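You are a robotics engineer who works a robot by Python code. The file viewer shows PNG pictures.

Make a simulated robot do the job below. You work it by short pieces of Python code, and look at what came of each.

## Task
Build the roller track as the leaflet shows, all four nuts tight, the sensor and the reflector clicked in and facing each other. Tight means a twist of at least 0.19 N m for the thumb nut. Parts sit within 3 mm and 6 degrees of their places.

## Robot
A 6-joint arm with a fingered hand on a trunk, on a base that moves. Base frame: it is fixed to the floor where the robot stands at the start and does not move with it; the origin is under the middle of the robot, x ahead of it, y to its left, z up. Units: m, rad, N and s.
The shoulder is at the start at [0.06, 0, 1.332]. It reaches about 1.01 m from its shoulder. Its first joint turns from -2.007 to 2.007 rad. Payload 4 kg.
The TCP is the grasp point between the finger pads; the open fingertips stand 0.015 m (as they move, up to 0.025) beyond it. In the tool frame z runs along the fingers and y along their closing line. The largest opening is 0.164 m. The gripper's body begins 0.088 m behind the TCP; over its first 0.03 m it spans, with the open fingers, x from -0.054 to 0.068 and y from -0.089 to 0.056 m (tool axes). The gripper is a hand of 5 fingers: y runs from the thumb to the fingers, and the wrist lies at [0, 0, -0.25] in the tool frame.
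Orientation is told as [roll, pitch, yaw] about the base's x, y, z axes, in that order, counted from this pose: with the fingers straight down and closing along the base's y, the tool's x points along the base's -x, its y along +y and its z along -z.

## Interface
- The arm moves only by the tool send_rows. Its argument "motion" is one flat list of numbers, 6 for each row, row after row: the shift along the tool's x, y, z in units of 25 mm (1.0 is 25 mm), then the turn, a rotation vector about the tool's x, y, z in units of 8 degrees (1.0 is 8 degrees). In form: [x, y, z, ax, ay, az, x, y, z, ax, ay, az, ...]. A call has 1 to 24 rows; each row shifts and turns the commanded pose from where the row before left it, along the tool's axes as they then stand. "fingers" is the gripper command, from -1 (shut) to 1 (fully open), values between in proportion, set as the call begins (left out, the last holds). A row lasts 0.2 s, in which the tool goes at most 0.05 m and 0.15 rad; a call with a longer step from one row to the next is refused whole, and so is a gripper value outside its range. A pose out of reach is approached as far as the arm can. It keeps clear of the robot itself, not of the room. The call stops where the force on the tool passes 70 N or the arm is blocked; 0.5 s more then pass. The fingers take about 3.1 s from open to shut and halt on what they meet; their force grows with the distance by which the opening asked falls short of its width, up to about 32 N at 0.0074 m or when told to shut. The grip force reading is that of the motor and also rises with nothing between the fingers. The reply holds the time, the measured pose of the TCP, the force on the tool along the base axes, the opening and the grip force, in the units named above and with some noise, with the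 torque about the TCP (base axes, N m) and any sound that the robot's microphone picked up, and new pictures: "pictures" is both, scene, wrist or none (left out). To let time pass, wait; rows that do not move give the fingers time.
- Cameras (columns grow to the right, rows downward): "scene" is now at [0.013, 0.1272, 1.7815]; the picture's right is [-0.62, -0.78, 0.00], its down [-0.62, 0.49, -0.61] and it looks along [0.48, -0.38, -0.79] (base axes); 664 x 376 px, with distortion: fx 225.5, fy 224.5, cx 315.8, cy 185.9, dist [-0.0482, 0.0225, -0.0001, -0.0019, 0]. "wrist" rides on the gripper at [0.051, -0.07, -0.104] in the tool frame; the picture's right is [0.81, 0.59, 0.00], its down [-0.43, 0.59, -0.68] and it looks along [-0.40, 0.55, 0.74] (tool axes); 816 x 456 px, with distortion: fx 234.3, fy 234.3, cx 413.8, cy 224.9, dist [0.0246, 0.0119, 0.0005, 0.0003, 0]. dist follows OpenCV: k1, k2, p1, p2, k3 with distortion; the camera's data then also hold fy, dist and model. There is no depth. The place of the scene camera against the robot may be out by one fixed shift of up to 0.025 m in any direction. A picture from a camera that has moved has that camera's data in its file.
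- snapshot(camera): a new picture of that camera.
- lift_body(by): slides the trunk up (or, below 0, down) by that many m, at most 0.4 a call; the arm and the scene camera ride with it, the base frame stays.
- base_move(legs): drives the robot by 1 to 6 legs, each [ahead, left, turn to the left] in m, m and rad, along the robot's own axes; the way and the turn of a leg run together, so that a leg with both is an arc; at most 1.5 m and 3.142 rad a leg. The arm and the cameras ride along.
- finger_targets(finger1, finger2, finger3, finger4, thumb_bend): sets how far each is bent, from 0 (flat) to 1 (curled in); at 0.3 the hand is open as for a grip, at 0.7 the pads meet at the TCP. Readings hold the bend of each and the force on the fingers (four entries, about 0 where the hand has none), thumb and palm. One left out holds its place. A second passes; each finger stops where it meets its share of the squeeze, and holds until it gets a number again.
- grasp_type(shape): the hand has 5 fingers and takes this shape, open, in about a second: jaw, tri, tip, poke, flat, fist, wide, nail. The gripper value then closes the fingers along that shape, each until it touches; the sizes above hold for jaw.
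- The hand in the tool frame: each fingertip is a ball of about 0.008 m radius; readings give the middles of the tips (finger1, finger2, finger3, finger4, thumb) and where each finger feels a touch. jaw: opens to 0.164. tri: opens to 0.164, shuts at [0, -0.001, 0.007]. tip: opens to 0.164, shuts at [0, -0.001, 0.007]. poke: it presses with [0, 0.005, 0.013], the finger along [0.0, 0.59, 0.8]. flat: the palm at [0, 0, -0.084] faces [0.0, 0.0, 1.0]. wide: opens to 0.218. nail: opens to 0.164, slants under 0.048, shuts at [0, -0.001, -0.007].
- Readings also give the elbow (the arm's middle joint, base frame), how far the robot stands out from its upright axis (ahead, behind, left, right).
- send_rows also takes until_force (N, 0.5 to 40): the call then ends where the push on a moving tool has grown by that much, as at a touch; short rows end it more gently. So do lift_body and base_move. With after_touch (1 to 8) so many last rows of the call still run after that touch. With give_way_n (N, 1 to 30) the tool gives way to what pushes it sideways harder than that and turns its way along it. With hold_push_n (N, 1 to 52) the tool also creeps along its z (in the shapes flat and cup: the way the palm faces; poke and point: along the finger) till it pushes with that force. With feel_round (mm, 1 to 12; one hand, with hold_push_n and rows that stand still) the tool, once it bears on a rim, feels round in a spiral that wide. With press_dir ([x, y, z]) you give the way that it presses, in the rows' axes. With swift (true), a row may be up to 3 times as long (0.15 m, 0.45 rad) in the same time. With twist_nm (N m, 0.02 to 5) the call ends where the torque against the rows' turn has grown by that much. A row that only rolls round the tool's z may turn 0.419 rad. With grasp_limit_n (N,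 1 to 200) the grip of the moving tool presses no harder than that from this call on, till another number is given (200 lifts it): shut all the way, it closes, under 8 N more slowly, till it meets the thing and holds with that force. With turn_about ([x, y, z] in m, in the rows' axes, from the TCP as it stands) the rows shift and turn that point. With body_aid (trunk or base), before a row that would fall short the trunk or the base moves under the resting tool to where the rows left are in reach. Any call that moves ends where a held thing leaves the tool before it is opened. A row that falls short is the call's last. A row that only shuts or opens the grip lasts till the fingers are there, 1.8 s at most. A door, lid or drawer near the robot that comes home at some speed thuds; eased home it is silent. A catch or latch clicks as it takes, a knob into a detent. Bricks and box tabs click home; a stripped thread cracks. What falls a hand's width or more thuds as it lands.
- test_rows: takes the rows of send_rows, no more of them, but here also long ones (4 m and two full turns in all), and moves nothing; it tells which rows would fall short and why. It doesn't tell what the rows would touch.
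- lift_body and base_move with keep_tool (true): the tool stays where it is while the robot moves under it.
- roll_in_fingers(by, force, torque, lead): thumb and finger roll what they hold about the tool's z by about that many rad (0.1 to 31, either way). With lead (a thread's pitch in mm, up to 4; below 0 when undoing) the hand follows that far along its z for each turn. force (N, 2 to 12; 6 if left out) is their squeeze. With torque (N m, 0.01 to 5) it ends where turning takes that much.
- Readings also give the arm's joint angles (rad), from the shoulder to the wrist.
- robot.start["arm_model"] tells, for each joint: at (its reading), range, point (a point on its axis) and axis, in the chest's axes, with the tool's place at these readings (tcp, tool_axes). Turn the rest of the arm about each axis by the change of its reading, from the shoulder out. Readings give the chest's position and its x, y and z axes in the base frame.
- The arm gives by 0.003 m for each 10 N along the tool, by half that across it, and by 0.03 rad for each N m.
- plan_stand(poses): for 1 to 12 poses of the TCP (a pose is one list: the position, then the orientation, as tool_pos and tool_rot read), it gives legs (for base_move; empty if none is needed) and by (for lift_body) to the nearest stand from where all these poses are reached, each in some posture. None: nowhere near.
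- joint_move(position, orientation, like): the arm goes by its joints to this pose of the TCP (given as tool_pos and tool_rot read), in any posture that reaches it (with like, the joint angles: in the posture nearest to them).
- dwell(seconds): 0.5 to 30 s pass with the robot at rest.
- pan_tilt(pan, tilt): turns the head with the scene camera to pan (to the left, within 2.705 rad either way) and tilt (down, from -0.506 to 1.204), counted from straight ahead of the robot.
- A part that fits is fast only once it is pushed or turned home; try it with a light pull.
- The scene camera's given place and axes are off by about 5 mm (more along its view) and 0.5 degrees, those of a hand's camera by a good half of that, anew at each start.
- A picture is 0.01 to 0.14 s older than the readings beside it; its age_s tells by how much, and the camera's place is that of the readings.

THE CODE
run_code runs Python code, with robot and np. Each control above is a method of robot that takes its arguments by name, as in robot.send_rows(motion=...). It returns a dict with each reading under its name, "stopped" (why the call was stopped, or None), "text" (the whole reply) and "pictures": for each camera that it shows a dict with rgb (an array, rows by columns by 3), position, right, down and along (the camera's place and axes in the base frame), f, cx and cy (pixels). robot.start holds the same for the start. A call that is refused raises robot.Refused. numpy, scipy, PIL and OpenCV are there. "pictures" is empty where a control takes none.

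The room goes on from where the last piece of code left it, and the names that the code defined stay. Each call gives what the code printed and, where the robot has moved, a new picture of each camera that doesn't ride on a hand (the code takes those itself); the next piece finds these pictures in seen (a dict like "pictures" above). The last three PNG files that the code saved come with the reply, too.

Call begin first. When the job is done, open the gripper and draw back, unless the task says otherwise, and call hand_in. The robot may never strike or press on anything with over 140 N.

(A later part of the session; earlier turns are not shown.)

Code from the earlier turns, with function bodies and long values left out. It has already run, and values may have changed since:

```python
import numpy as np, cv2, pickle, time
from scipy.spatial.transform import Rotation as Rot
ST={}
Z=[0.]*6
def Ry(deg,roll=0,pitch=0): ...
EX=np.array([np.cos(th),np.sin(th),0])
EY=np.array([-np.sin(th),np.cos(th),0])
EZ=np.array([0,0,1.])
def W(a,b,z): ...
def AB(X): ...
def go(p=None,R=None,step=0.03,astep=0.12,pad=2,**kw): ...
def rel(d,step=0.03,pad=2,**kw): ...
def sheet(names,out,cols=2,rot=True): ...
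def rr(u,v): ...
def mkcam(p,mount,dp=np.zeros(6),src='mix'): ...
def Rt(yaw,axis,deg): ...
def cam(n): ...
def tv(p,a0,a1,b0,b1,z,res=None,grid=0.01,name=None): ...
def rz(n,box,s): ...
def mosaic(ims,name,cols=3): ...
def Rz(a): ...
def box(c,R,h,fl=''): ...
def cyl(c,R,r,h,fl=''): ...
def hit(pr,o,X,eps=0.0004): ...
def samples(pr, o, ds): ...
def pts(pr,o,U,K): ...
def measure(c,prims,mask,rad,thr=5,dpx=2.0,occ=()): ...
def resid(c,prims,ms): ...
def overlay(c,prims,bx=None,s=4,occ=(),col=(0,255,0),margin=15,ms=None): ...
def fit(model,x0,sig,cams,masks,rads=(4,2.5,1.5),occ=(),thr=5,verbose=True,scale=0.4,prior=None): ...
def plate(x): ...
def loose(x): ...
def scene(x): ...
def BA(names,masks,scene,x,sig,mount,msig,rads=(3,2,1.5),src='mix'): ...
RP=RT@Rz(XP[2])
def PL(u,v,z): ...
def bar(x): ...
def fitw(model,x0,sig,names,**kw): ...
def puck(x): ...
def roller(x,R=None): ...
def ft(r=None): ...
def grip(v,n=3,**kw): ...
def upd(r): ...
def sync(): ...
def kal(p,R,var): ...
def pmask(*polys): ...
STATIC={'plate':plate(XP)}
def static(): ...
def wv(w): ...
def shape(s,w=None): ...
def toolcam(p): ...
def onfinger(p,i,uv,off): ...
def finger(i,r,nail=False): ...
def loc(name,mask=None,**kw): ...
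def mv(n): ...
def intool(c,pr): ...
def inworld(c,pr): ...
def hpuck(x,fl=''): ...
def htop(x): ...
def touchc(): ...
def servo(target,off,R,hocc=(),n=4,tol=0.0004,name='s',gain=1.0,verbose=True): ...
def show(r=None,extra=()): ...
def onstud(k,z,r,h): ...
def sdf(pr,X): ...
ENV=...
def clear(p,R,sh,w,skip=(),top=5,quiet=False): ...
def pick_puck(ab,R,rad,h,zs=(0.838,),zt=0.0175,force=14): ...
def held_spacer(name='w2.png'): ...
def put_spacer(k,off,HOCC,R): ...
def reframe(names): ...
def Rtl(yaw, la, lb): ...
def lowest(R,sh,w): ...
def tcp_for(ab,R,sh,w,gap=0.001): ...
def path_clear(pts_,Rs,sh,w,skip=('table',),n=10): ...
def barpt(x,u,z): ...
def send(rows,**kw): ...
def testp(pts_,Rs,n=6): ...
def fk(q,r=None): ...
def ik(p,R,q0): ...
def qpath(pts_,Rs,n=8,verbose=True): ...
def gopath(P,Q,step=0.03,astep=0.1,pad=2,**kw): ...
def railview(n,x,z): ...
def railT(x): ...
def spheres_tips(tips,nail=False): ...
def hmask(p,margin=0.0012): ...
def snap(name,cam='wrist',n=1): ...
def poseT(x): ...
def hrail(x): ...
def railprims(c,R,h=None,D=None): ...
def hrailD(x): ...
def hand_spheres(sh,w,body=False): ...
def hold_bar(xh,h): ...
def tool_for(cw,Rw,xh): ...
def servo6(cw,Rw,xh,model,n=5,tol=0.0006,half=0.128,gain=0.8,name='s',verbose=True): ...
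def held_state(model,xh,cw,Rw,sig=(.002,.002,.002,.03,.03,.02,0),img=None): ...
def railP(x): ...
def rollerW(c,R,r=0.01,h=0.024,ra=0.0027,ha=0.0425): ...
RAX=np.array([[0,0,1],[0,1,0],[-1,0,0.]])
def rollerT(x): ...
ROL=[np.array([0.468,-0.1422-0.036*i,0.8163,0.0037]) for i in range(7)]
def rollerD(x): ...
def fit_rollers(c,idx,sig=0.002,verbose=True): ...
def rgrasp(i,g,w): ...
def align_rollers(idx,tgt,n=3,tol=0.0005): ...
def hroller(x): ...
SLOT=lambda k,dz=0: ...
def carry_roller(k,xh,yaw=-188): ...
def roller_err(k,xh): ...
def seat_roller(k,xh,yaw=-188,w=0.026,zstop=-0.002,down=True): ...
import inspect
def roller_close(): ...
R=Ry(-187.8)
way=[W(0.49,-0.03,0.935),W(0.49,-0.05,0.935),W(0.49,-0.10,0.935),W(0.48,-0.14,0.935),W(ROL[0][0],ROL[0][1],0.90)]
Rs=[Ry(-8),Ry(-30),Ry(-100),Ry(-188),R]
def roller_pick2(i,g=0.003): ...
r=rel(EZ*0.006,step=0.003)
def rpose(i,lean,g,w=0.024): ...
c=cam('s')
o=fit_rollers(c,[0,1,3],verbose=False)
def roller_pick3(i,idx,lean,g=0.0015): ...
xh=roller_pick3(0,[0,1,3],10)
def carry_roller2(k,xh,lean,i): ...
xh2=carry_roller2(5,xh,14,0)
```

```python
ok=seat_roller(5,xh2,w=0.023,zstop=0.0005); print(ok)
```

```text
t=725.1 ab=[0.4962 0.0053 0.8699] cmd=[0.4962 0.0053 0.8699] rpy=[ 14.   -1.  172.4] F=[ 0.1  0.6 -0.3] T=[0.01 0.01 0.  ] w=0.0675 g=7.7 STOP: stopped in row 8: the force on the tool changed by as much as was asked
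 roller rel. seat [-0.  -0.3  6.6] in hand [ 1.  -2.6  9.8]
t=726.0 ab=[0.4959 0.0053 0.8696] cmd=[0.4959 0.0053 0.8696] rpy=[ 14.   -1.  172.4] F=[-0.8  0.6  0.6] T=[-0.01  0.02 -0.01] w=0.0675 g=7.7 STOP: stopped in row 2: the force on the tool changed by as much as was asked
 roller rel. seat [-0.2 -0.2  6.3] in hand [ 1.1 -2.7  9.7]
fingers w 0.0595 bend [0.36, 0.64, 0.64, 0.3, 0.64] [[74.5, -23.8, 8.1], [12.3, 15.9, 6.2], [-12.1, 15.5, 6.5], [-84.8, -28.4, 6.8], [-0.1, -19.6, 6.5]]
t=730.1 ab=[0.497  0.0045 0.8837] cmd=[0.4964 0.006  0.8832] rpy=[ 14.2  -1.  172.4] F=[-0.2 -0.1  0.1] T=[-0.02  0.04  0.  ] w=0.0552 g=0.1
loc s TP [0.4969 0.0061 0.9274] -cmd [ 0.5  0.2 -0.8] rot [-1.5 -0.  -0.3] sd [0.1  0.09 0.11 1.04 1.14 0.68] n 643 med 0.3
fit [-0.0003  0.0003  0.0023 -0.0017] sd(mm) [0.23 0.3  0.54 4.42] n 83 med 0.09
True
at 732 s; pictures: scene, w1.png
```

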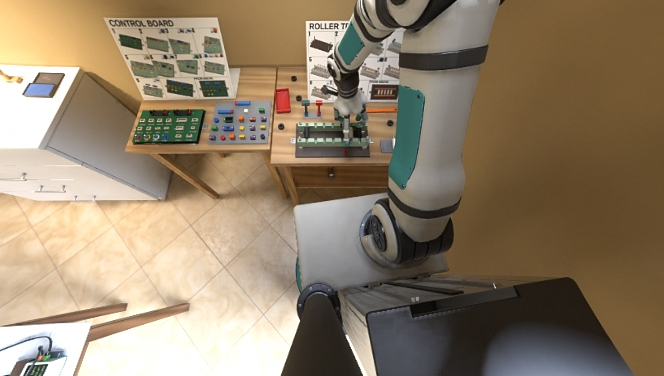

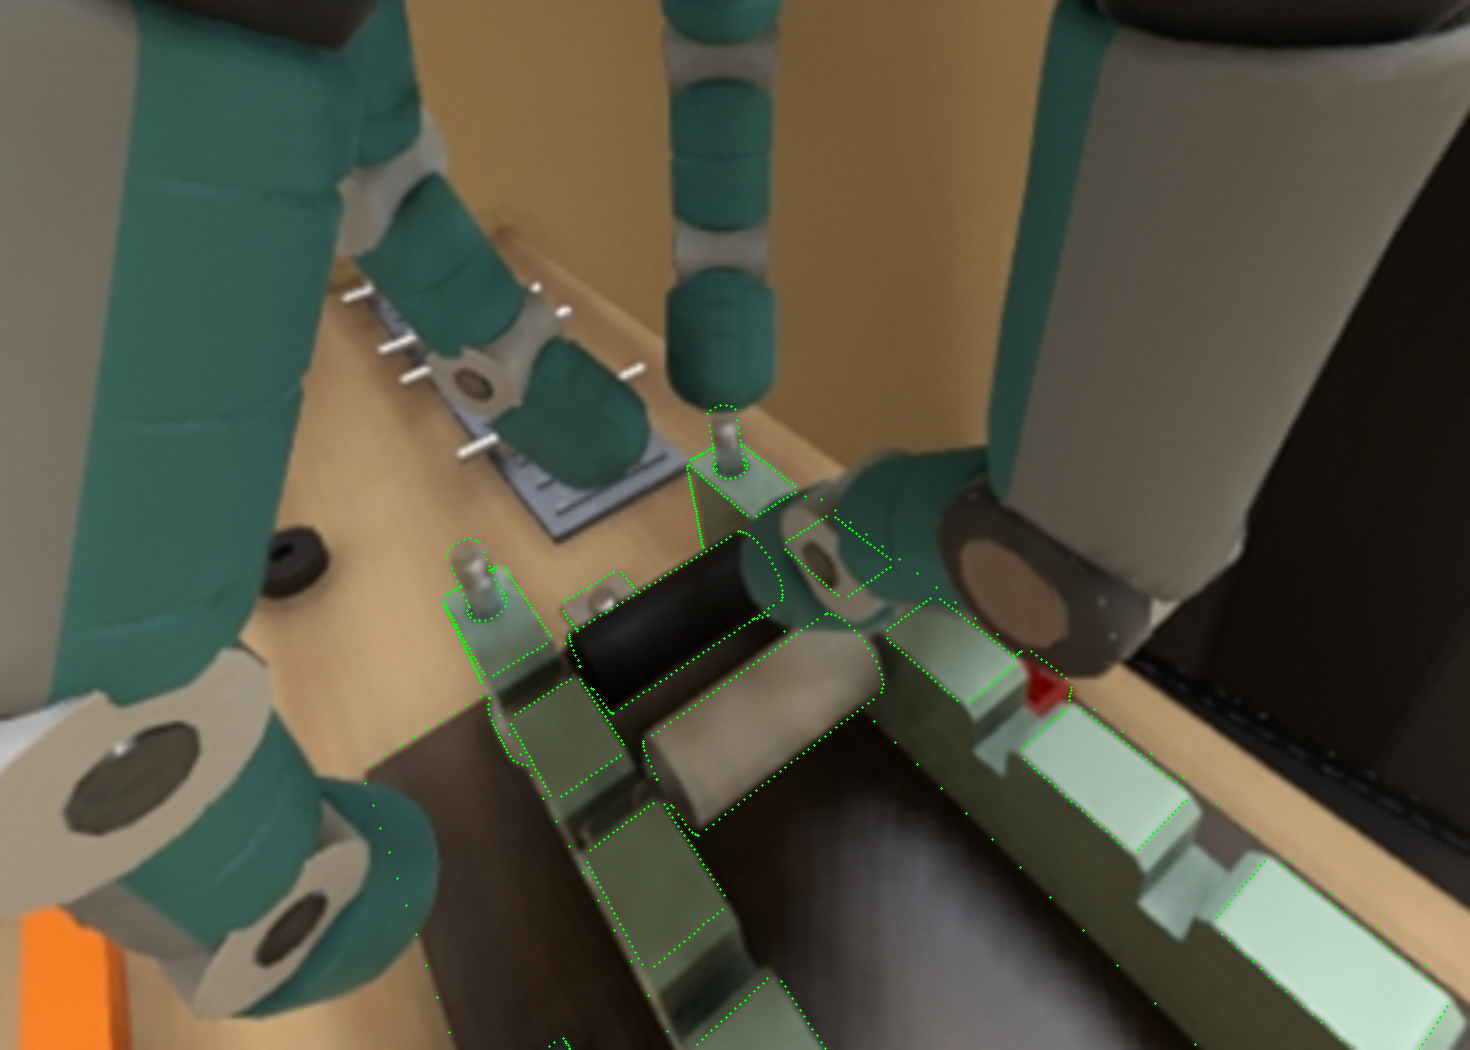

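```python
c=cam('s')
rz(c,(330,300,450,380),10).save('w.png') if False else None
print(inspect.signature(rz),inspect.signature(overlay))
overlay(c,[],bx=(340,290,470,380),s=10).save('w.png')
way=[W(0.49,0.0,0.94),W(0.47,-0.02,0.94),W(0.47,-0.01,0.905)]
Rs=[Ry(-188),Ry(-100),Ry(-62)]
if qpath(way,Rs) and path_clear(way,Rs,'now',0)>0.008:
    r=gopath(way,Rs,step=0.02,astep=0.12); show(r)
    p=snap('v',n=3); c2=loc('v')
    overlay(c2,static(),bx=(200,120,620,420),s=3.5).save('w1.png')
```

```text
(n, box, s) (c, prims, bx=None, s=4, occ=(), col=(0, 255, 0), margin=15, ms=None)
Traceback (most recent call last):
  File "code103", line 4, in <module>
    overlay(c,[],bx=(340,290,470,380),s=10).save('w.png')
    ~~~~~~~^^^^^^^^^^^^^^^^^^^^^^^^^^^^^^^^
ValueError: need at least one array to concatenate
at 732 s; pictures: none, as the robot has not moved
```

```python
overlay(c,STATIC['slot5'],bx=(340,290,470,380),s=10).save('w.png')
way=[W(0.49,0.0,0.94),W(0.47,-0.02,0.94),W(0.45,-0.01,0.905)]
Rs=[Ry(-188),Ry(-100),Ry(-62)]
if qpath(way,Rs) and path_clear(way,Rs,'now',0)>0.008:
    r=gopath(way,Rs,step=0.02,astep=0.12); show(r)
    p=snap('v',n=3); c2=loc('v')
    overlay(c2,static(),bx=(200,120,620,420),s=3.5).save('w1.png')
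```

```text
q end [ 0.09  0.41  2.28  0.    0.45 -0.58] min|q6| 0.45 max|q5| 0.34 margin 0.29 err 0.0000
path [('railF', 29.0), ('slot5', 31.8), ('slot6', 32.2), ('plate', 34.9), ('railB', 50.0)]
t=736.6 ab=[ 0.449  -0.0114  0.9078] cmd=[ 0.4495 -0.0108  0.9065] rpy=[ -0.2   0.2 -62. ] F=[ 0.2 -0.5 -0.3] T=[ 0.05  0.04 -0.01] w=0.0526 g=0.1
loc v TP [ 0.4501 -0.0114  0.9075] -cmd [ 0.6 -0.7  1. ] rot [ 1.9  2.8 -0.1] sd [0.12 0.11 0.15 0.77 1.14 0.54] n 585 med 0.33
at 737 s; pictures: scene, w.png, w1.png
```

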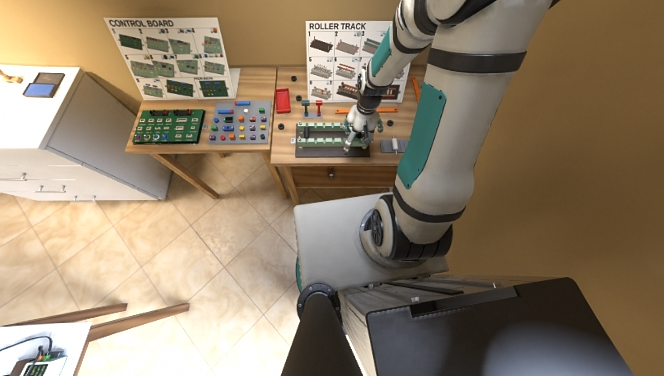

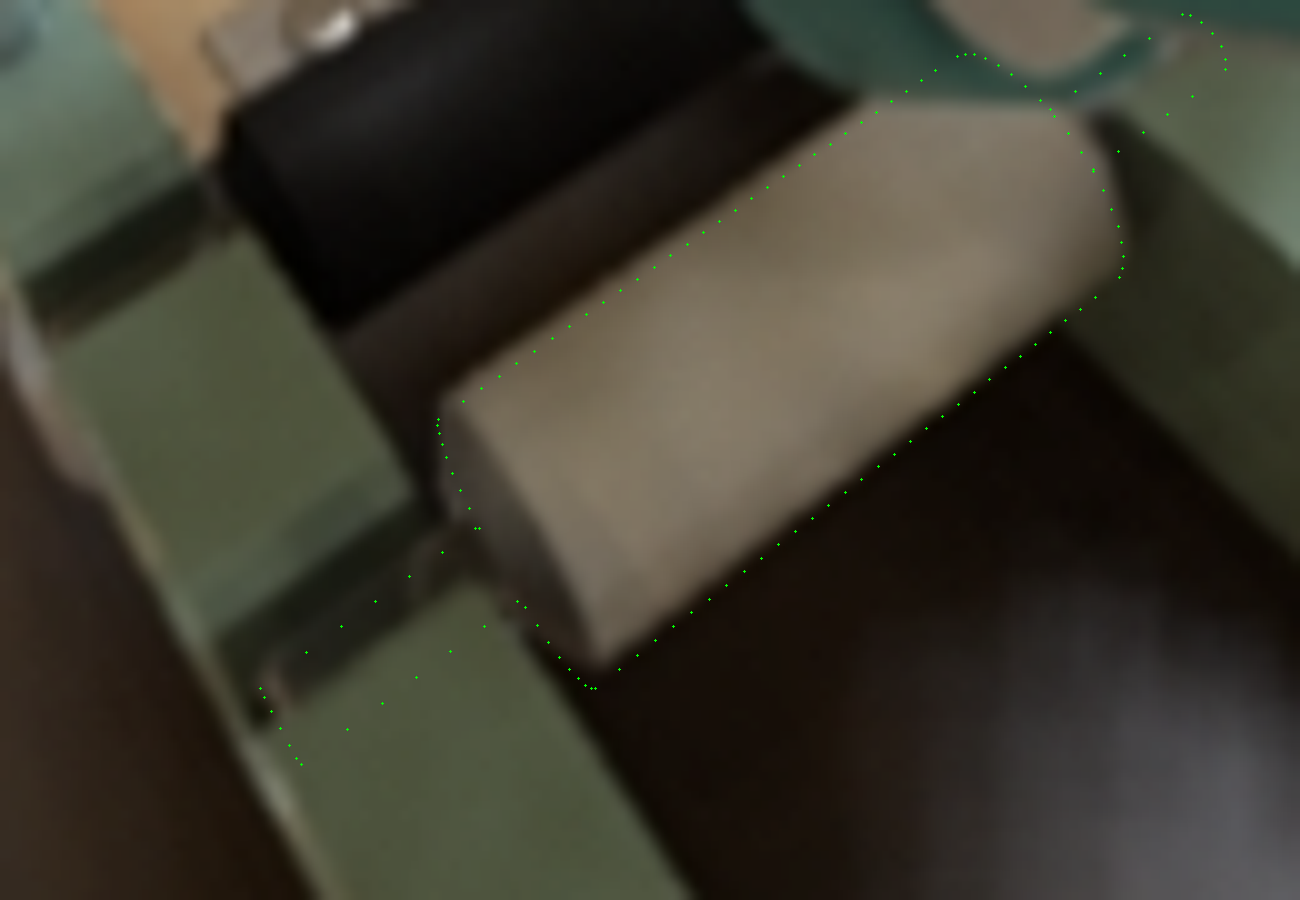

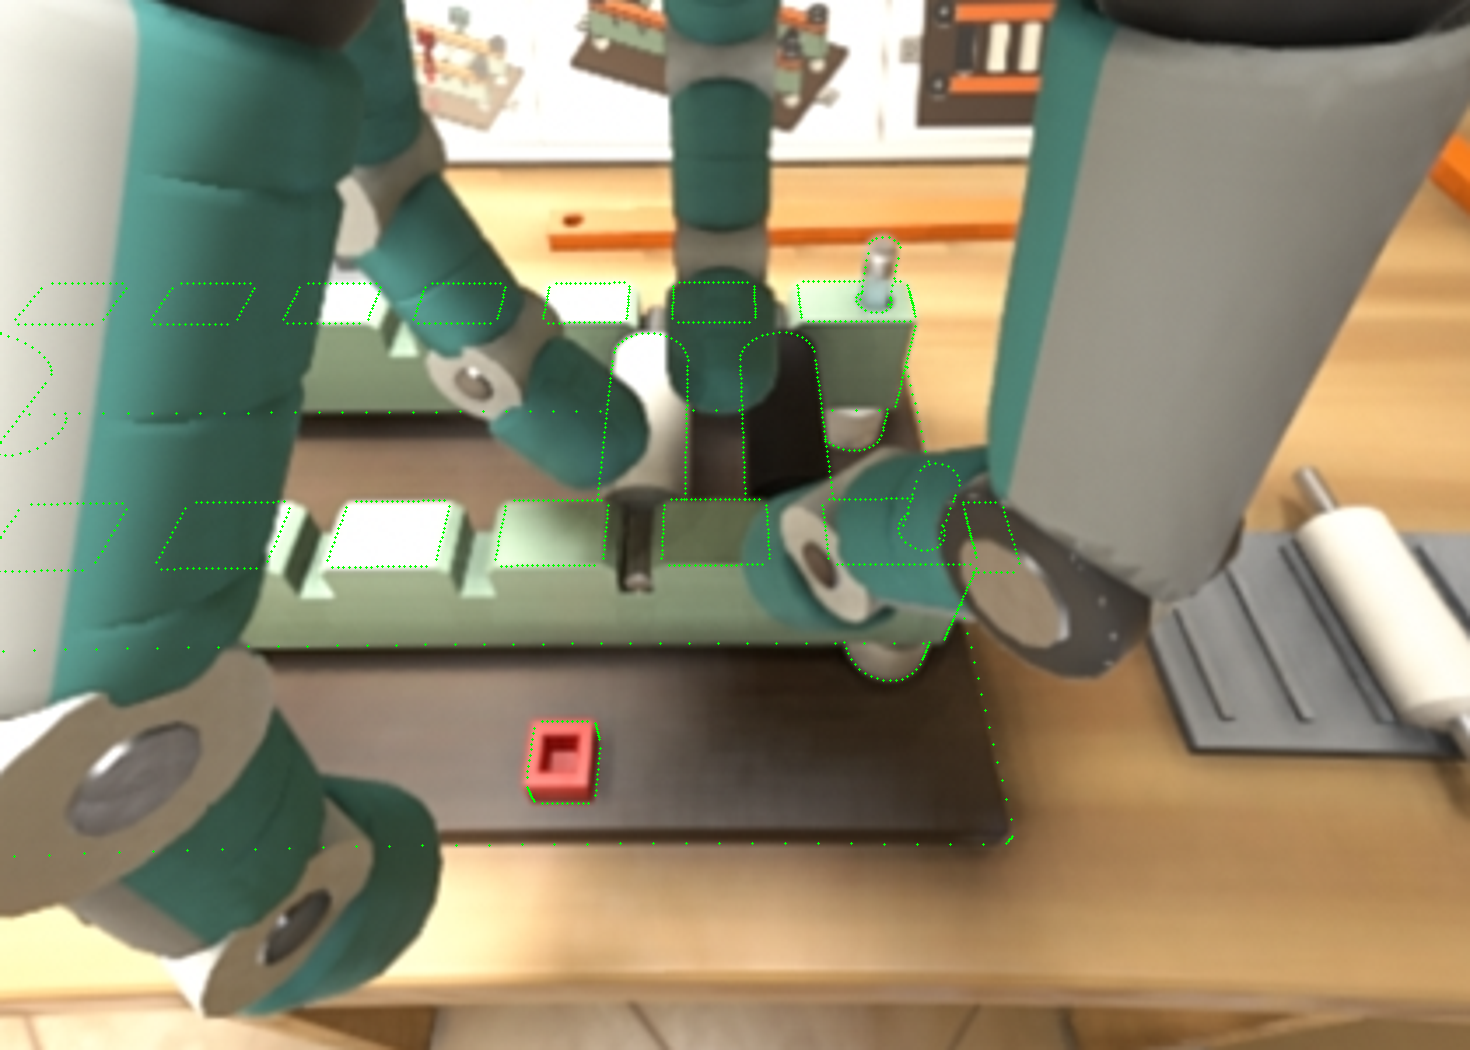

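```python
R=Ry(-187.8)
def to_roller(i,first=()):
    p0=ST['cp'].copy(); p0[2]=0.935
    way=[p0]+[w for w,_ in first]+[W(0.475,ROL[i][1]+0.02,0.935),W(ROL[i][0],ROL[i][1],0.895)]
    Rs=[ST['cR']]+[q for _,q in first]+[R,R]
    if not(qpath(way,Rs) and path_clear(way,Rs,'now',0)>0.008): return False
    r=gopath(way,Rs,step=0.025,astep=0.12); show(r)
    r=grip(wv(0.024),n=5,grasp_limit_n=7); show(r)
    return not r['stopped']
if to_roller(1,[(W(0.47,-0.08,0.935),Ry(-120))]):
    xh=roller_pick3(1,[1,3,4],0,g=0.0015)
    if xh is not None: xh2=carry_roller2(4,xh,14,1)
```

```text
q end [0.49 0.51 2.14 0.   0.49 1.22] min|q6| 0.47 max|q5| 0.01 margin 0.29 err 0.0000
path [('railF', 34.1), ('slot6', 36.5), ('plate', 36.6), ('slot5', 37.0), ('ro1', 55.9)]
t=742.0 ab=[ 0.4677 -0.1785  0.8949] cmd=[ 0.4675 -0.1784  0.895 ] rpy=[ -0.1   0.2 172.6] F=[-0.1 -0.  -0.1] T=[-0.    0.02  0.01] w=0.0526 g=0.1
t=743.2 ab=[ 0.4677 -0.1785  0.895 ] cmd=[ 0.4675 -0.1784  0.895 ] rpy=[ -0.1   0.2 172.6] F=[-0.1  0.2  0.2] T=[ 0.01 -0.03  0.01] w=0.0252 g=0.0
t=744.7 ab=[ 0.4691 -0.181   0.837 ] cmd=[ 0.4684 -0.1805  0.8383] rpy=[ -0.1   0.2 172.5] F=[ 0.  -0.2 -0.1] T=[-0.01  0.03  0.  ] w=0.0252 g=0.1
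 err [-0.7  0.6  2.2] [array([-0.1, -0.1]), array([0.2, 0. ]), array([0., 1.])]
t=747.9 ab=[ 0.468  -0.1817  0.8261] cmd=[ 0.468  -0.1802  0.8249] rpy=[ -0.1   0.1 172.1] F=[-0.6 -0.  -0.5] T=[ 0.02  0.01 -0.02] w=0.0252 g=0.1
g reached [-0.     -0.0035  0.0028]
t=749.8 ab=[ 0.4679 -0.1814  0.8263] cmd=[ 0.468  -0.1802  0.8249] rpy=[ -0.1   0.1 172.1] F=[-0.2  0.   0.2] T=[ 0.01 -0.03  0.03] w=0.0188 g=6.9 | finger forces: [0.0, 2.7, 3.4, 0.1, 6.3, 0.0]
t=751.2 ab=[ 0.4684 -0.1805  0.8317] cmd=[ 0.468  -0.1802  0.8309] rpy=[ -0.1   0.1 172.1] F=[-0.1  0.4 -0.2] T=[ 0.05 -0.02  0.03] w=0.0188 g=6.5 | finger forces: [0.1, 2.9, 3.4, 0.0, 6.1, 0.1]
fit [ 0.0005 -0.0019  0.0095  0.      0.0091  0.0058] sd(mm) [0.11 0.18 0.3  0.   9.84 5.75] n 89 med 0.19
t=752.3 ab=[ 0.4683 -0.1806  0.8317] cmd=[ 0.468  -0.1802  0.8309] rpy=[ -0.1   0.1 172.1] F=[ 0.1 -0.  -0.4] T=[-0.03 -0.03 -0.01] w=0.0188 g=6.8 | finger forces: [0.1, 2.8, 3.5, 0.0, 6.2, 0.0]
t=753.6 ab=[ 0.4684 -0.1806  0.854 ] cmd=[ 0.4681 -0.1803  0.853 ] rpy=[ -0.1   0.1 172.1] F=[-0.2  0.3  0.2] T=[-0.04 -0.03 -0.01] w=0.0188 g=7.3 | finger forces: [0.1, 2.9, 3.5, 0.0, 6.2, 0.0]
t=754.5 ab=[ 0.4684 -0.1807  0.8539] cmd=[ 0.4681 -0.1803  0.853 ] rpy=[ -0.1   0.1 172.1] F=[ 0.2 -0.1 -0.2] T=[-0.01 -0.    0.  ] w=0.0733 g=6.6 | bend: [0.29, 0.66, 0.66, 0.31, 0.66] | finger forces: [0.0, 3.3, 3.7, 0.0, 6.9, 0.0] | fingertips: [[0.0869, -0.0275, 0.006], [0.0103, 0.0147, 0.0061], [-0.0096, 0.0129, 0.0064], [-0.084, -0.0266, 0.0072], [0.0, -0.0169, 0.0069]]
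q end [-0.15  0.6   2.06 -0.41  0.61  2.21] min|q6| 0.41 max|q5| 0.41 margin 0.37 err 0.0000
path [('slot5', 16.8), ('railF', 18.2), ('railB', 18.4), ('nut0', 34.0), ('plate', 37.0)]
t=760.2 ab=[0.4958 0.0426 0.8843] cmd=[0.4964 0.0418 0.8837] rpy=[ 14.2  -0.7 172.4] F=[-0.3  0.  -0.2] T=[ 0.   -0.01 -0.03] w=0.0723 g=6.8 | finger forces: [0.1, 3.2, 3.7, 0.1, 6.8, 0.0]
fit [ 0.0008 -0.0025  0.0096  0.      0.0124  0.0143] sd(mm) [0.1  0.19 0.32 0.   9.75 5.94] n 82 med 0.21
 ends err mm [-0.1 -2.7 -6.2] [-0.1 -3.1 -5.7] rot mrad [3.  6.4 6.5]
 ends err mm [ 0.3 -0.2 -2. ] [ 0.3 -0.7 -1.4] rot mrad [4.  7.1 6.4]
clear [('slot5', np.float64(4.8)), ('railB', np.float64(9.4)), ('railF', np.float64(9.5)), ('slot6', np.float64(35.0))]
clear [('slot5', np.float64(3.1)), ('railB', np.float64(7.9)), ('railF', np.float64(8.2)), ('plate', np.float64(33.6))]
clear [('slot5', np.float64(1.8)), ('railB', np.float64(6.5)), ('railF', np.float64(6.9)), ('plate', np.float64(30.7))]
at 761 s; pictures: scene, w1.png
```

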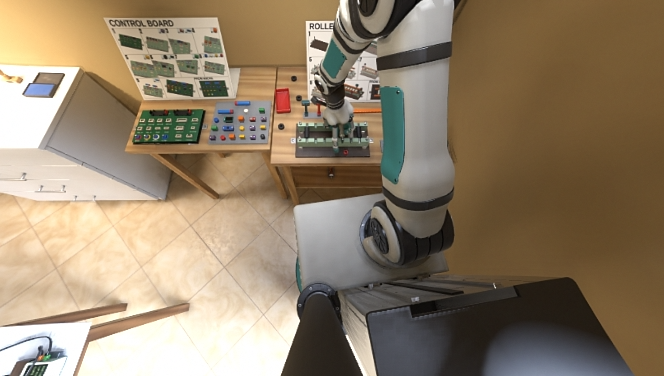

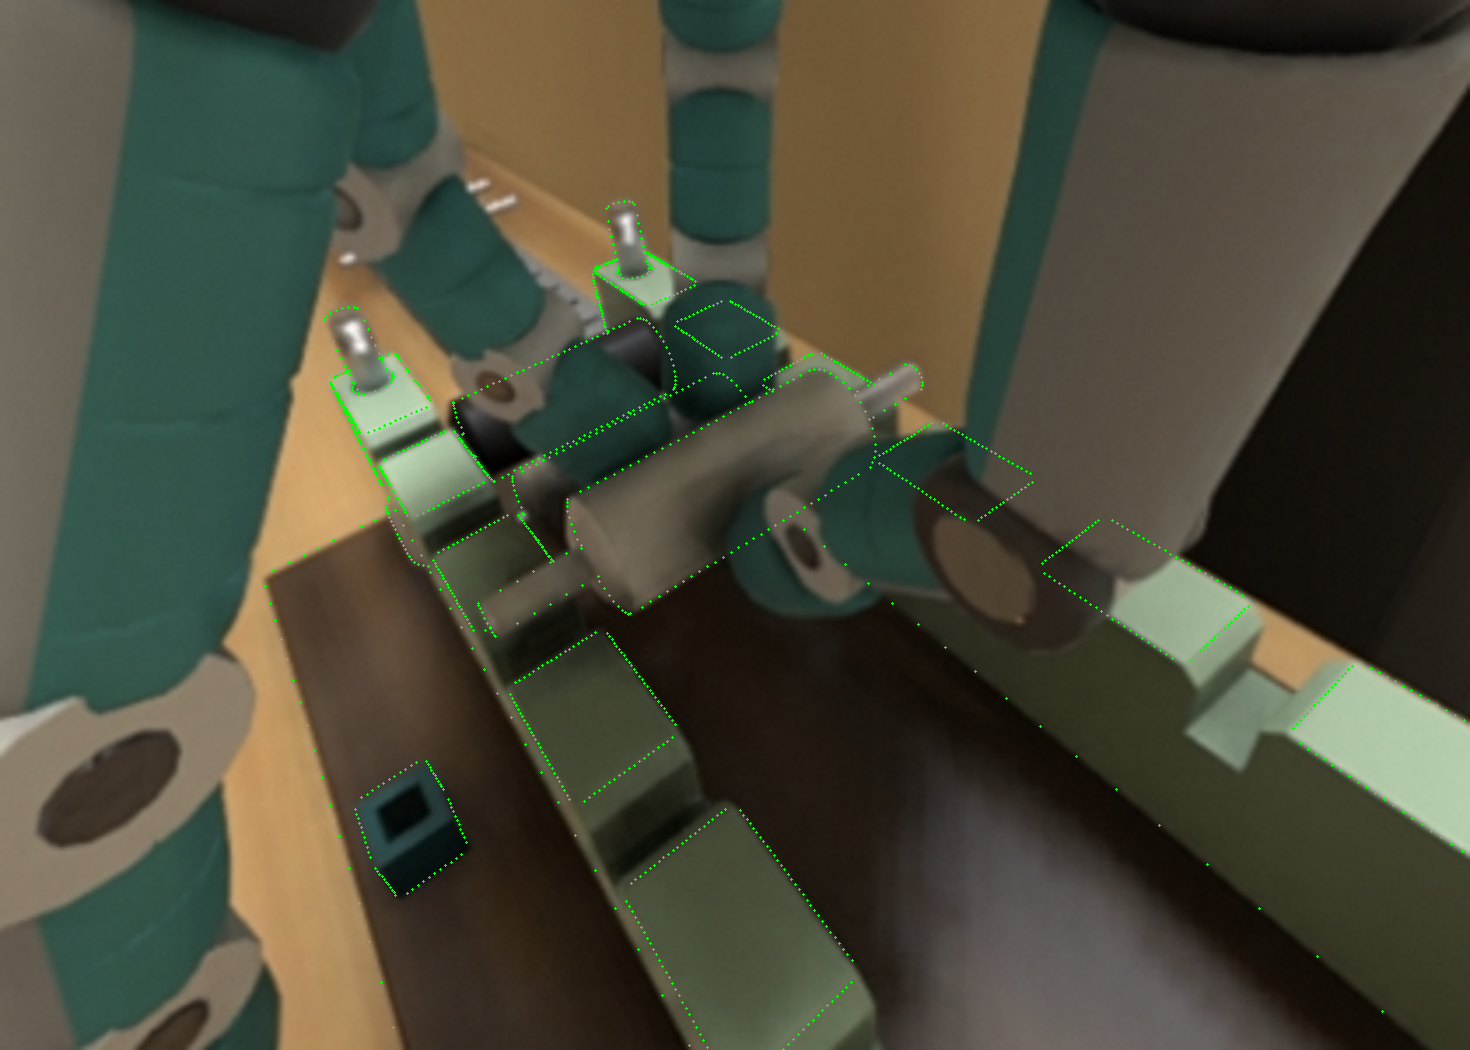

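```python
def seat2(k,xh,w=0.023,zstop=0.001):
    tgt=SLOT(k,max(zstop,0.003))-ST['cR']@xh[:3]+EY*0.0005; r=go(tgt,None,step=0.0015,until_force=2.2); show(r)
    e,c,x=roller_err(k,xh)
    for it in range(2):
        if e[2]<zstop+0.003 and abs(e[0])<0.0012: break
        F=AB(np.array(ST['r']['mean force'])) if 'mean force' in ST['r'] else AB(np.array(ST['r']['ft_force']))
        db=0.0007*np.sign(F[1]) if abs(F[1])>0.35 else -e[1]*0.7
        r=rel(W(-e[0]*0.9,db,0),step=0.001,pad=2)
        r=rel(EZ*(zstop-e[2]),step=0.001,until_force=2.2); show(r); e,c,x=roller_err(k,xh)
    if e[2]>0.008 or abs(e[1])>0.0025 or abs(e[0])>0.0018:
        overlay(c,static()+inworld(c,hroller(x)),bx=(200,120,620,420),s=3.5).save('w1.png'); return False
    b=0.7-w/0.41; r=upd(robot.finger_targets(finger2=b,finger3=b,thumb_bend=b)); send([Z]*2); ft()
    r=rel(EZ*0.015,step=0.003,until_force=3); show(r)
    r=rel(EZ*0.045,step=0.015)
    p=snap('s',n=2); pr=lambda x: rollerW(PL(x[0],(3-k)*0.034+x[1],SLOT(k)[2]+x[2]),RP@Rz(x[3])@RAX)
    c=loc('s',occ=pr([0,0,0,0])); x=fit(pr,[0,0,0,0],[.002,.001,.002,.02],[c],[hmask(c)],thr=4,occ=static(),rads=(4,2,1.5))
    STATIC['slot%d'%k]=pr([x[0],0,0,0])
    overlay(c,static(),bx=(200,120,620,420),s=3.5).save('w1.png'); return True
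print(seat2(4,xh2))
```

```text
t=763.7 ab=[0.4967 0.0411 0.8652] cmd=[0.4967 0.041  0.8647] rpy=[ 14.2  -0.7 172.4] F=[ 0.1  0.1 -0.4] T=[-0.01 -0.02  0.01] w=0.0723 g=7.0
 roller rel. seat [0.  0.6 3.3] in hand [ 0.9 -2.4  9.5]
fingers w 0.0601 bend [0.35, 0.64, 0.64, 0.31, 0.64] [[74.4, -23.7, 8.3], [12.4, 17.4, 6.2], [-11.6, 17.3, 6.8], [-83.7, -27.5, 6.9], [-0.4, -20.7, 7.7]]
t=767.9 ab=[0.4969 0.0397 0.8798] cmd=[0.4966 0.041  0.8798] rpy=[ 14.2  -0.7 172.4] F=[ 0.1  0.2 -0. ] T=[0.02 0.   0.02] w=0.0524 g=0.2
loc s TP [0.497  0.0407 0.9239] -cmd [ 0.4 -0.1 -0.8] rot [ 2.5  1.  -0.4] sd [0.09 0.09 0.09 0.98 1.09 0.63] n 740 med 0.35
fit [ 0.0003  0.0015  0.002  -0.0048] sd(mm) [0.27 0.32 0.58 4.77] n 80 med 0.12
True
at 769 s; pictures: scene, w1.png
```

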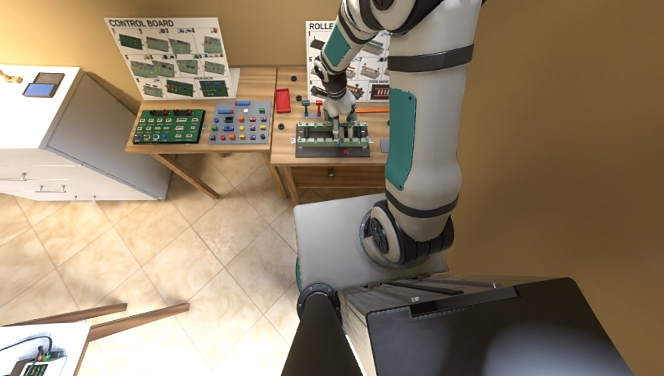

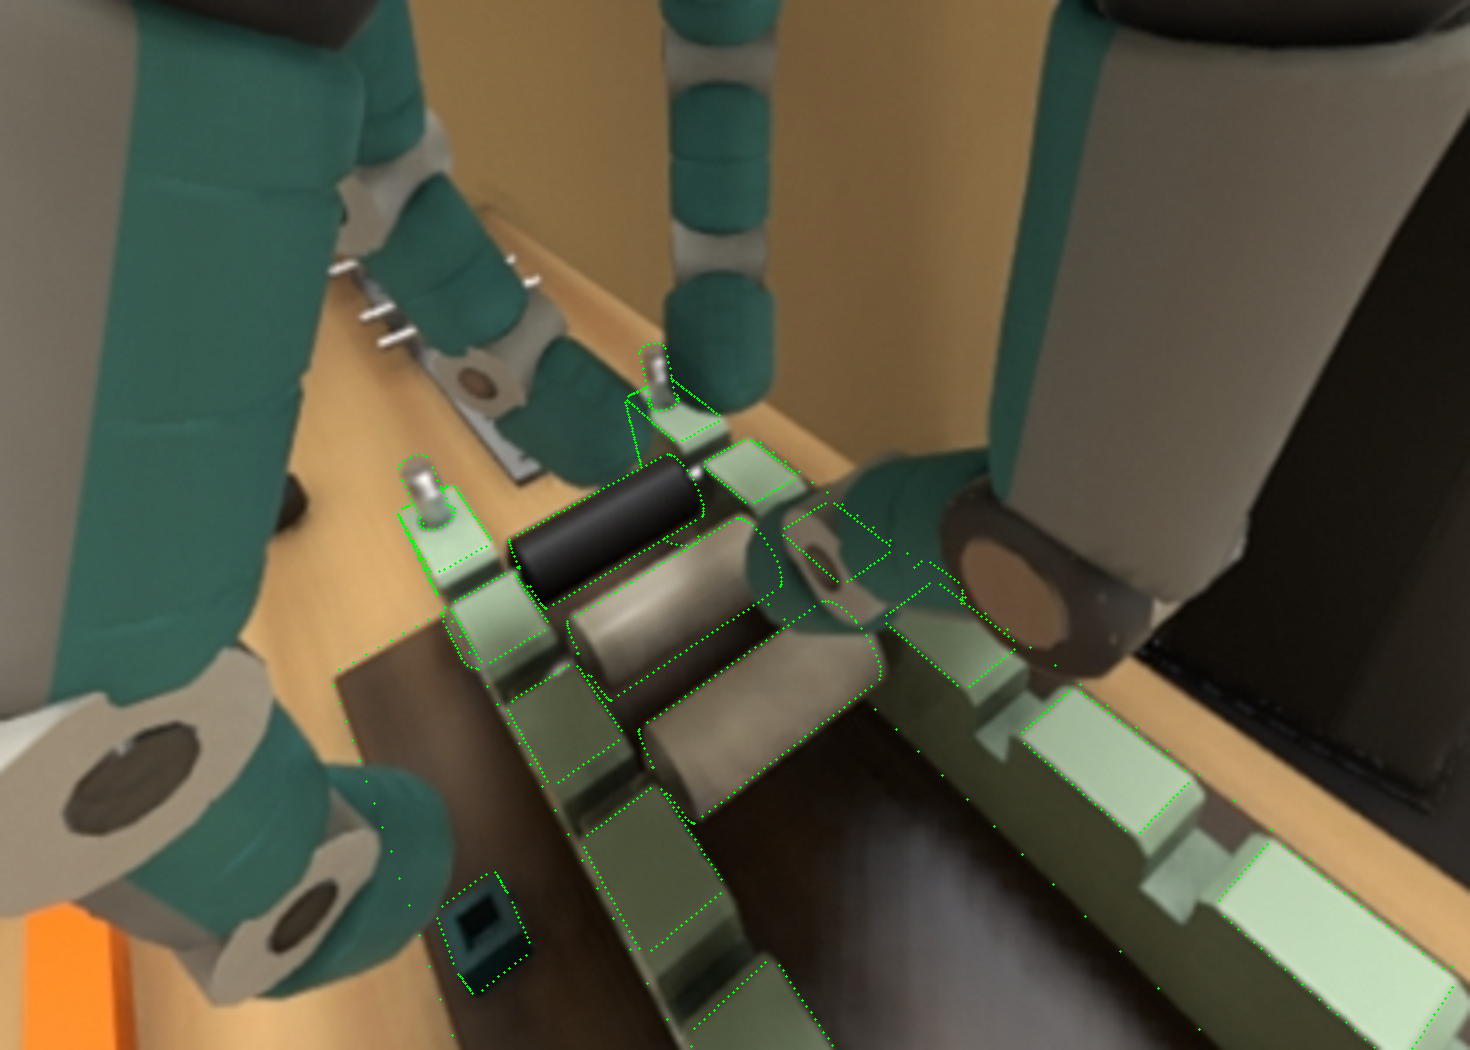

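```python
if to_roller(3):
    xh=roller_pick3(3,[3,4,6],10,g=0.0012)
    if xh is not None: xh2=carry_roller2(3,xh,14,3)
```

```text
q end [0.64 0.56 2.04 0.   0.53 1.07] min|q6| 0.53 max|q5| 0.37 margin 0.40 err 0.0000
path [('plate', 39.6), ('slot4', 45.7), ('railB', 46.7), ('railF', 50.0), ('slot5', 53.7)]
t=772.7 ab=[ 0.469  -0.2558  0.8952] cmd=[ 0.4684 -0.2528  0.8951] rpy=[ -0.2  -0.5 172.2] F=[ 0.4 -0.2 -0.4] T=[0.01 0.   0.02] w=0.0510 g=0.1
t=773.8 ab=[ 0.4693 -0.2557  0.8953] cmd=[ 0.4684 -0.2528  0.8951] rpy=[ -0.2  -0.5 172.2] F=[ 0.2 -0.2 -0.2] T=[ 0.02 -0.01  0.  ] w=0.0231 g=0.0
t=775.3 ab=[ 0.4692 -0.2477  0.8391] cmd=[ 0.4684 -0.248   0.8392] rpy=[ 10.   -0.2 172.2] F=[ 0.1 -0.4 -0.3] T=[ 0.01  0.01 -0.03] w=0.0231 g=0.0
 err [-0.9 -0.7  0.1] [array([-0. , -0.7]), array([0.3, 0.8]), array([0., 0.])]
t=779.1 ab=[ 0.4668 -0.2498  0.8255] cmd=[ 0.4668 -0.2498  0.8255] rpy=[ 10.   -0.2 172.2] F=[ 0.3 -0.7  1.2] T=[0.02 0.03 0.03] w=0.0239 g=0.2 STOP: stopped in row 17: the force on the tool changed by as much as was asked
g reached [ 0.0012 -0.0012  0.0021]
t=781.0 ab=[ 0.4669 -0.2498  0.8255] cmd=[ 0.4668 -0.2498  0.8255] rpy=[ 10.   -0.2 172.2] F=[0.  0.  0.4] T=[-0.01  0.01 -0.01] w=0.0186 g=7.3 | finger forces: [0.1, 2.8, 3.9, 0.0, 6.5, 0.0]
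t=782.5 ab=[ 0.4677 -0.2502  0.8306] cmd=[ 0.4672 -0.25    0.831 ] rpy=[ 10.   -0.2 172.2] F=[ 0.1  0.  -0.3] T=[-0.    0.02  0.02] w=0.0186 g=6.8 | finger forces: [0.0, 2.9, 3.9, 0.0, 7.0, 0.1]
fit [ 0.0016 -0.002   0.0089  0.      0.0089  0.0002] sd(mm) [ 0.1   0.19  0.33  0.   11.69  6.62] n 86 med 0.23
t=783.8 ab=[ 0.4677 -0.2503  0.8306] cmd=[ 0.4672 -0.25    0.831 ] rpy=[ 10.   -0.2 172.2] F=[-0.1 -0.1 -0.2] T=[-0.   -0.04  0.  ] w=0.0182 g=7.5 | finger forces: [0.1, 3.4, 4.0, 0.0, 7.4, 0.0]
t=785.1 ab=[ 0.4673 -0.2502  0.8531] cmd=[ 0.4672 -0.2501  0.853 ] rpy=[ 10.   -0.2 172.2] F=[ 0.1  0.  -0.5] T=[-0.    0.01 -0.03] w=0.0182 g=7.2 | finger forces: [0.1, 3.3, 4.2, 0.1, 7.8, 0.0]
t=786.0 ab=[ 0.4673 -0.2503  0.8529] cmd=[ 0.4672 -0.2501  0.853 ] rpy=[ 10.   -0.2 172.2] F=[ 0.  -0.1 -0.5] T=[-0.02 -0.03 -0.01] w=0.0692 g=7.3 | bend: [0.31, 0.66, 0.65, 0.28, 0.65] | finger forces: [0.0, 3.5, 3.4, 0.0, 7.0, 0.1] | fingertips: [[0.0841, -0.027, 0.0066], [0.0097, 0.014, 0.007], [-0.0102, 0.0135, 0.0069], [-0.0873, -0.0282, 0.0048], [-0.0001, -0.0166, 0.0071]]
q end [-0.22  0.62  2.02 -0.38  0.64  2.26] min|q6| 0.38 max|q5| 0.44 margin 0.38 err 0.0000
path [('slot4', 15.5), ('railF', 16.4), ('railB', 18.4), ('refl', 30.9), ('plate', 36.8)]
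t=793.2 ab=[0.4963 0.0768 0.8832] cmd=[0.4961 0.0764 0.8833] rpy=[ 13.9  -0.9 171.9] F=[-0.1 -0.  -0.7] T=[ 0.05 -0.01  0.03] w=0.0681 g=6.9 | finger forces: [0.0, 3.3, 3.6, 0.0, 7.0, 0.0]
fit [ 0.0016 -0.0025  0.009   0.      0.006   0.0017] sd(mm) [0.1  0.17 0.28 0.   9.97 6.09] n 87 med 0.27
 ends err mm [-0.7 -1.5 -4.6] [-0.7 -1.8 -5.1] rot mrad [ 0.1 -7.2  3.5]
 ends err mm [-0.3 -0.1 -0.4] [-0.3  0.3 -0.5] rot mrad [-0.2 -0.2 -5. ]
clear [('slot4', np.float64(4.1)), ('railF', np.float64(7.7)), ('railB', np.float64(10.3)), ('refl', np.float64(32.5))]
clear [('slot4', np.float64(2.7)), ('railF', np.float64(6.4)), ('railB', np.float64(8.9)), ('refl', np.float64(32.8))]
clear [('slot4', np.float64(1.4)), ('railF', np.float64(5.1)), ('railB', np.float64(7.5)), ('plate', np.float64(29.8))]
at 794 s; pictures: scene, w1.png
```

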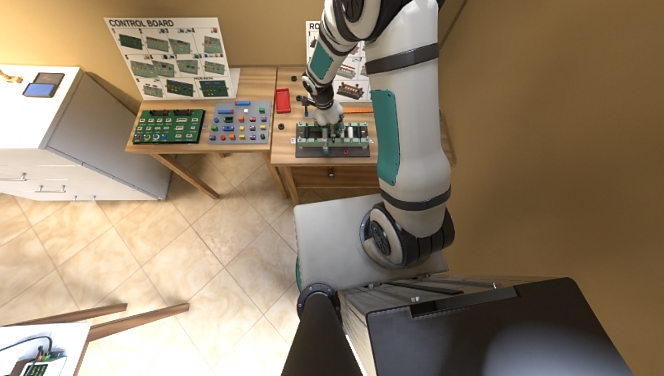

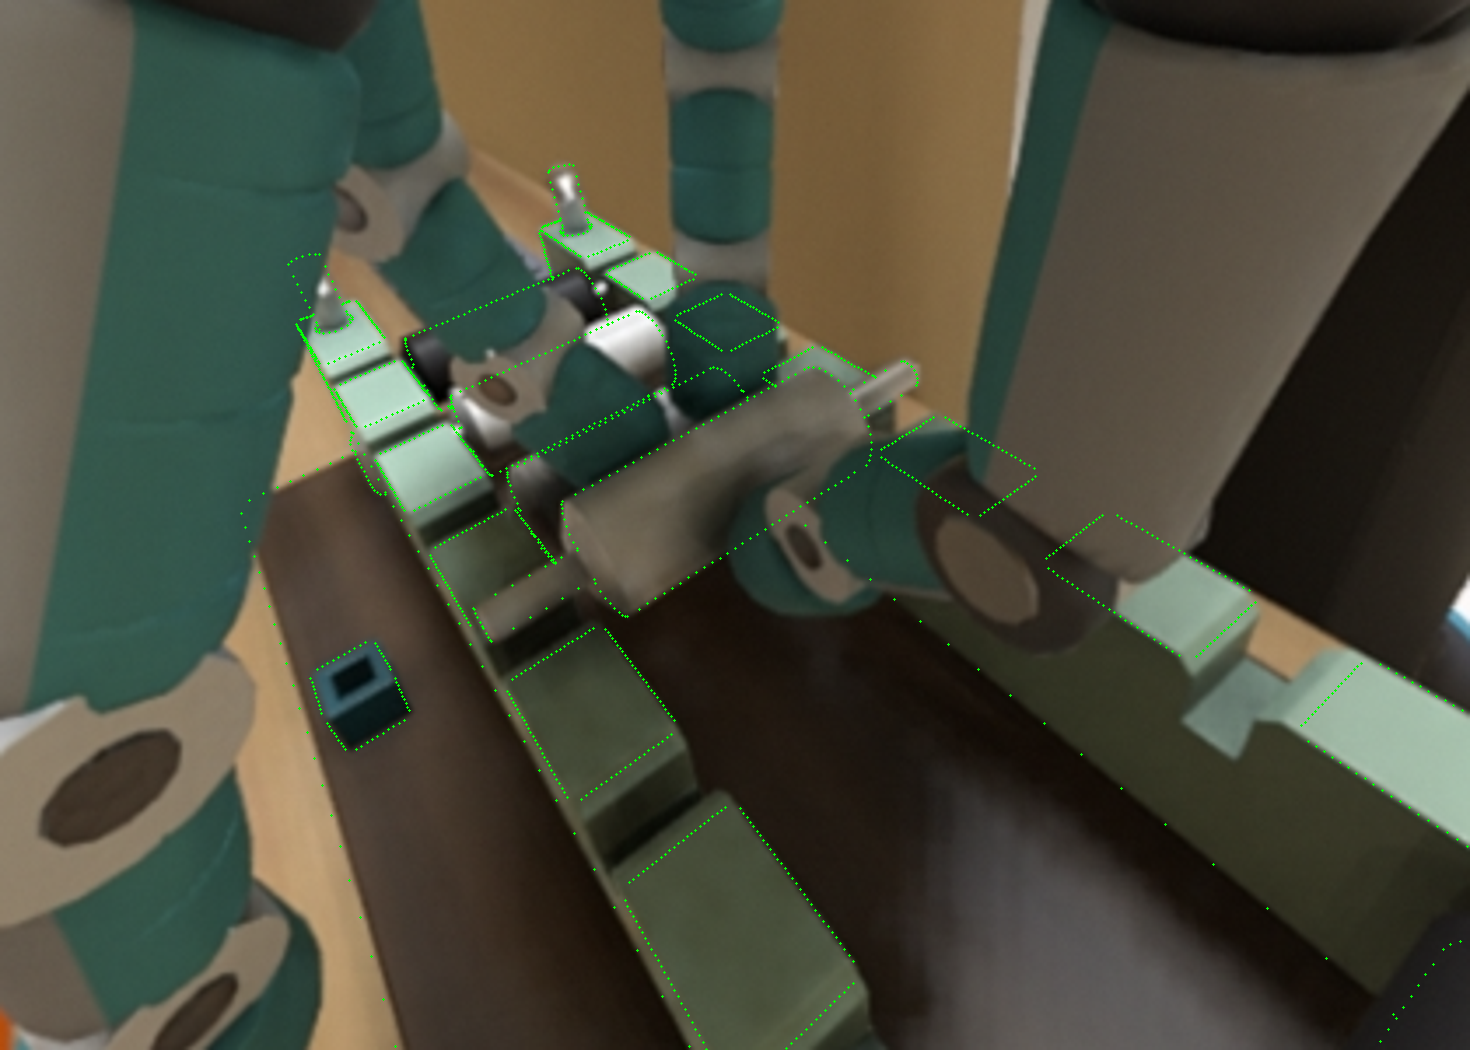

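```python
ok=seat2(3,xh2,zstop=0.002); print(ok)
import shutil; shutil.copy('w1.png','w2.png')
if ok and to_roller(4):
    xh=roller_pick3(4,[4,6],0,g=0.002)
    if xh is not None: xh2=carry_roller2(2,xh,14,4)
```

```text
t=796.5 ab=[0.495  0.075  0.8663] cmd=[0.4957 0.0748 0.8642] rpy=[ 14.   -0.5 172.5] F=[-0.6  0.3 -0.5] T=[ 0.01 -0.01 -0.02] w=0.0681 g=7.2
 roller rel. seat [-0.5  0.6  5.3] in hand [ 1.6 -2.3  8.9]
t=798.6 ab=[0.4957 0.0759 0.8639] cmd=[0.4956 0.0747 0.8631] rpy=[ 14.   -0.4 172.5] F=[ 0.  -0.   0.3] T=[0.01 0.01 0.01] w=0.0681 g=7.0
 roller rel. seat [-0.2  0.5  1.6] in hand [ 1.6 -2.2  9. ]
fingers w 0.0551 bend [0.38, 0.65, 0.64, 0.34, 0.64] [[70.1, -23.6, 8.3], [10.9, 15.9, 6.0], [-11.7, 15.7, 5.5], [-77.9, -25.0, 7.5], [-0.9, -21.3, 6.9]]
t=802.6 ab=[0.4961 0.0754 0.8786] cmd=[0.4956 0.0751 0.8776] rpy=[ 14.   -0.4 172.5] F=[-0.  -0.4 -0.3] T=[-0.01 -0.03 -0.02] w=0.0501 g=0.0
loc s TP [0.4951 0.074  0.9208] -cmd [-0.4 -0.9 -1.6] rot [-0.5 -0.2 -0.8] sd [0.09 0.08 0.09 0.96 1.15 0.6 ] n 704 med 0.36
fit [ 0.0017  0.0007  0.0017 -0.007 ] sd(mm) [0.16 0.38 0.66 4.64] n 83 med 0.1
True
q end [0.71 0.59 1.98 0.   0.57 1.  ] min|q6| 0.57 max|q5| 0.35 margin 0.40 err 0.0000
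path [('plate', 40.1), ('slot3', 43.9), ('railB', 43.9), ('railF', 47.6), ('slot4', 52.2)]
t=808.0 ab=[ 0.4678 -0.2846  0.8957] cmd=[ 0.4679 -0.2853  0.8954] rpy=[  0.   -0.1 171.8] F=[-0.2  0.2  0. ] T=[-0.01 -0.02 -0.02] w=0.0494 g=0.1
t=809.3 ab=[ 0.4679 -0.2846  0.8958] cmd=[ 0.4679 -0.2853  0.8954] rpy=[  0.   -0.1 171.8] F=[ 0.1 -0.1 -0. ] T=[-0.02 -0.03 -0.01] w=0.0241 g=0.0
t=811.5 ab=[ 0.4669 -0.2903  0.8421] cmd=[ 0.4676 -0.2889  0.8403] rpy=[  0.    0.1 172.2] F=[ 0.2  0.2 -0.3] T=[-0.02  0.02 -0.03] w=0.0241 g=0.0
 err [ 0.8  0.5 -3.5] [array([-0.2,  0.7]), array([ 0.2, -0.7])]
t=815.7 ab=[ 0.4666 -0.289   0.8242] cmd=[ 0.4679 -0.2882  0.8252] rpy=[  0.    0.1 172.2] F=[-0.1  0.1 -0.2] T=[ 0.01  0.   -0.01] w=0.0241 g=0.0
g reached [ 0.0015 -0.0028  0.0009]
t=817.8 ab=[ 0.4666 -0.2891  0.8241] cmd=[ 0.4679 -0.2882  0.8252] rpy=[  0.    0.1 172.2] F=[-0.2  0.   0.1] T=[-0.02  0.01  0.02] w=0.0184 g=6.1 | finger forces: [0.0, 3.7, 3.4, 0.0, 7.0, 0.0]
t=819.2 ab=[ 0.4682 -0.2896  0.8289] cmd=[ 0.4679 -0.2883  0.831 ] rpy=[  0.    0.1 172.2] F=[-0.2  0.  -0.1] T=[-0.03 -0.01  0.  ] w=0.0184 g=7.0 | finger forces: [0.0, 3.9, 3.4, 0.1, 7.3, 0.0]
fit [ 0.0011 -0.0035  0.0066  0.     -0.0006  0.0103] sd(mm) [0.13 0.17 0.3  0.   9.45 5.73] n 87 med 0.2
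t=820.3 ab=[ 0.4681 -0.2898  0.8288] cmd=[ 0.4679 -0.2883  0.831 ] rpy=[  0.    0.1 172.2] F=[-0.1  0.  -0.3] T=[-0.01  0.01  0.02] w=0.0180 g=6.9 | finger forces: [0.0, 4.0, 3.5, 0.1, 7.4, 0.0]
t=821.6 ab=[ 0.4685 -0.2888  0.851 ] cmd=[ 0.468  -0.2883  0.8528] rpy=[  0.    0.1 172.2] F=[-0.2  0.1 -0.1] T=[ 0.01  0.01 -0.02] w=0.0179 g=6.9 | finger forces: [0.1, 3.8, 3.4, 0.0, 7.4, 0.0]
t=822.5 ab=[ 0.4686 -0.2888  0.851 ] cmd=[ 0.468  -0.2883  0.8528] rpy=[  0.    0.1 172.2] F=[ 0.2  0.2 -0.1] T=[ 0.   -0.01  0.01] w=0.0678 g=8.3 | bend: [0.32, 0.66, 0.66, 0.3, 0.64] | finger forces: [0.1, 3.6, 4.0, 0.1, 7.7, 0.1] | fingertips: [[0.0822, -0.0277, 0.0074], [0.0087, 0.013, 0.0074], [-0.0093, 0.0135, 0.0066], [-0.0853, -0.0276, 0.006], [-0.0003, -0.0184, 0.0068]]
q end [-0.29  0.64  1.98 -0.37  0.66  2.3 ] min|q6| 0.49 max|q5| 0.37 margin 0.38 err 0.0000
path [('slot3', 13.1), ('railF', 15.9), ('railB', 17.0), ('slot0', 27.0), ('refl', 30.8)]
t=831.3 ab=[0.4956 0.1052 0.8785] cmd=[0.4963 0.1062 0.8796] rpy=[ 14.   -0.1 172.7] F=[ 0.1 -0.4 -0.8] T=[-0.03  0.01 -0.01] w=0.0679 g=8.1 | finger forces: [0.0, 3.7, 3.8, 0.1, 7.7, 0.1]
fit [ 0.0016 -0.0036  0.0062  0.      0.0078  0.0133] sd(mm) [0.1  0.16 0.27 0.   7.93 5.02] n 85 med 0.18
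 ends err mm [-0.1  0.6 -3.5] [-0.1  0.5 -2.5] rot mrad [ 3.5 14.3  1.3]
clear [('slot3', np.float64(2.0)), ('railF', np.float64(7.2)), ('railB', np.float64(9.4)), ('slot0', np.float64(14.6))]
clear [('slot3', np.float64(0.7)), ('railF', np.float64(5.9)), ('railB', np.float64(8.0)), ('slot0', np.float64(12.3))]
clear [('slot3', np.float64(-0.6)), ('railF', np.float64(4.5)), ('railB', np.float64(6.6)), ('slot0', np.float64(10.1))]
at 831 s; pictures: scene, w2.png, w1.png
```

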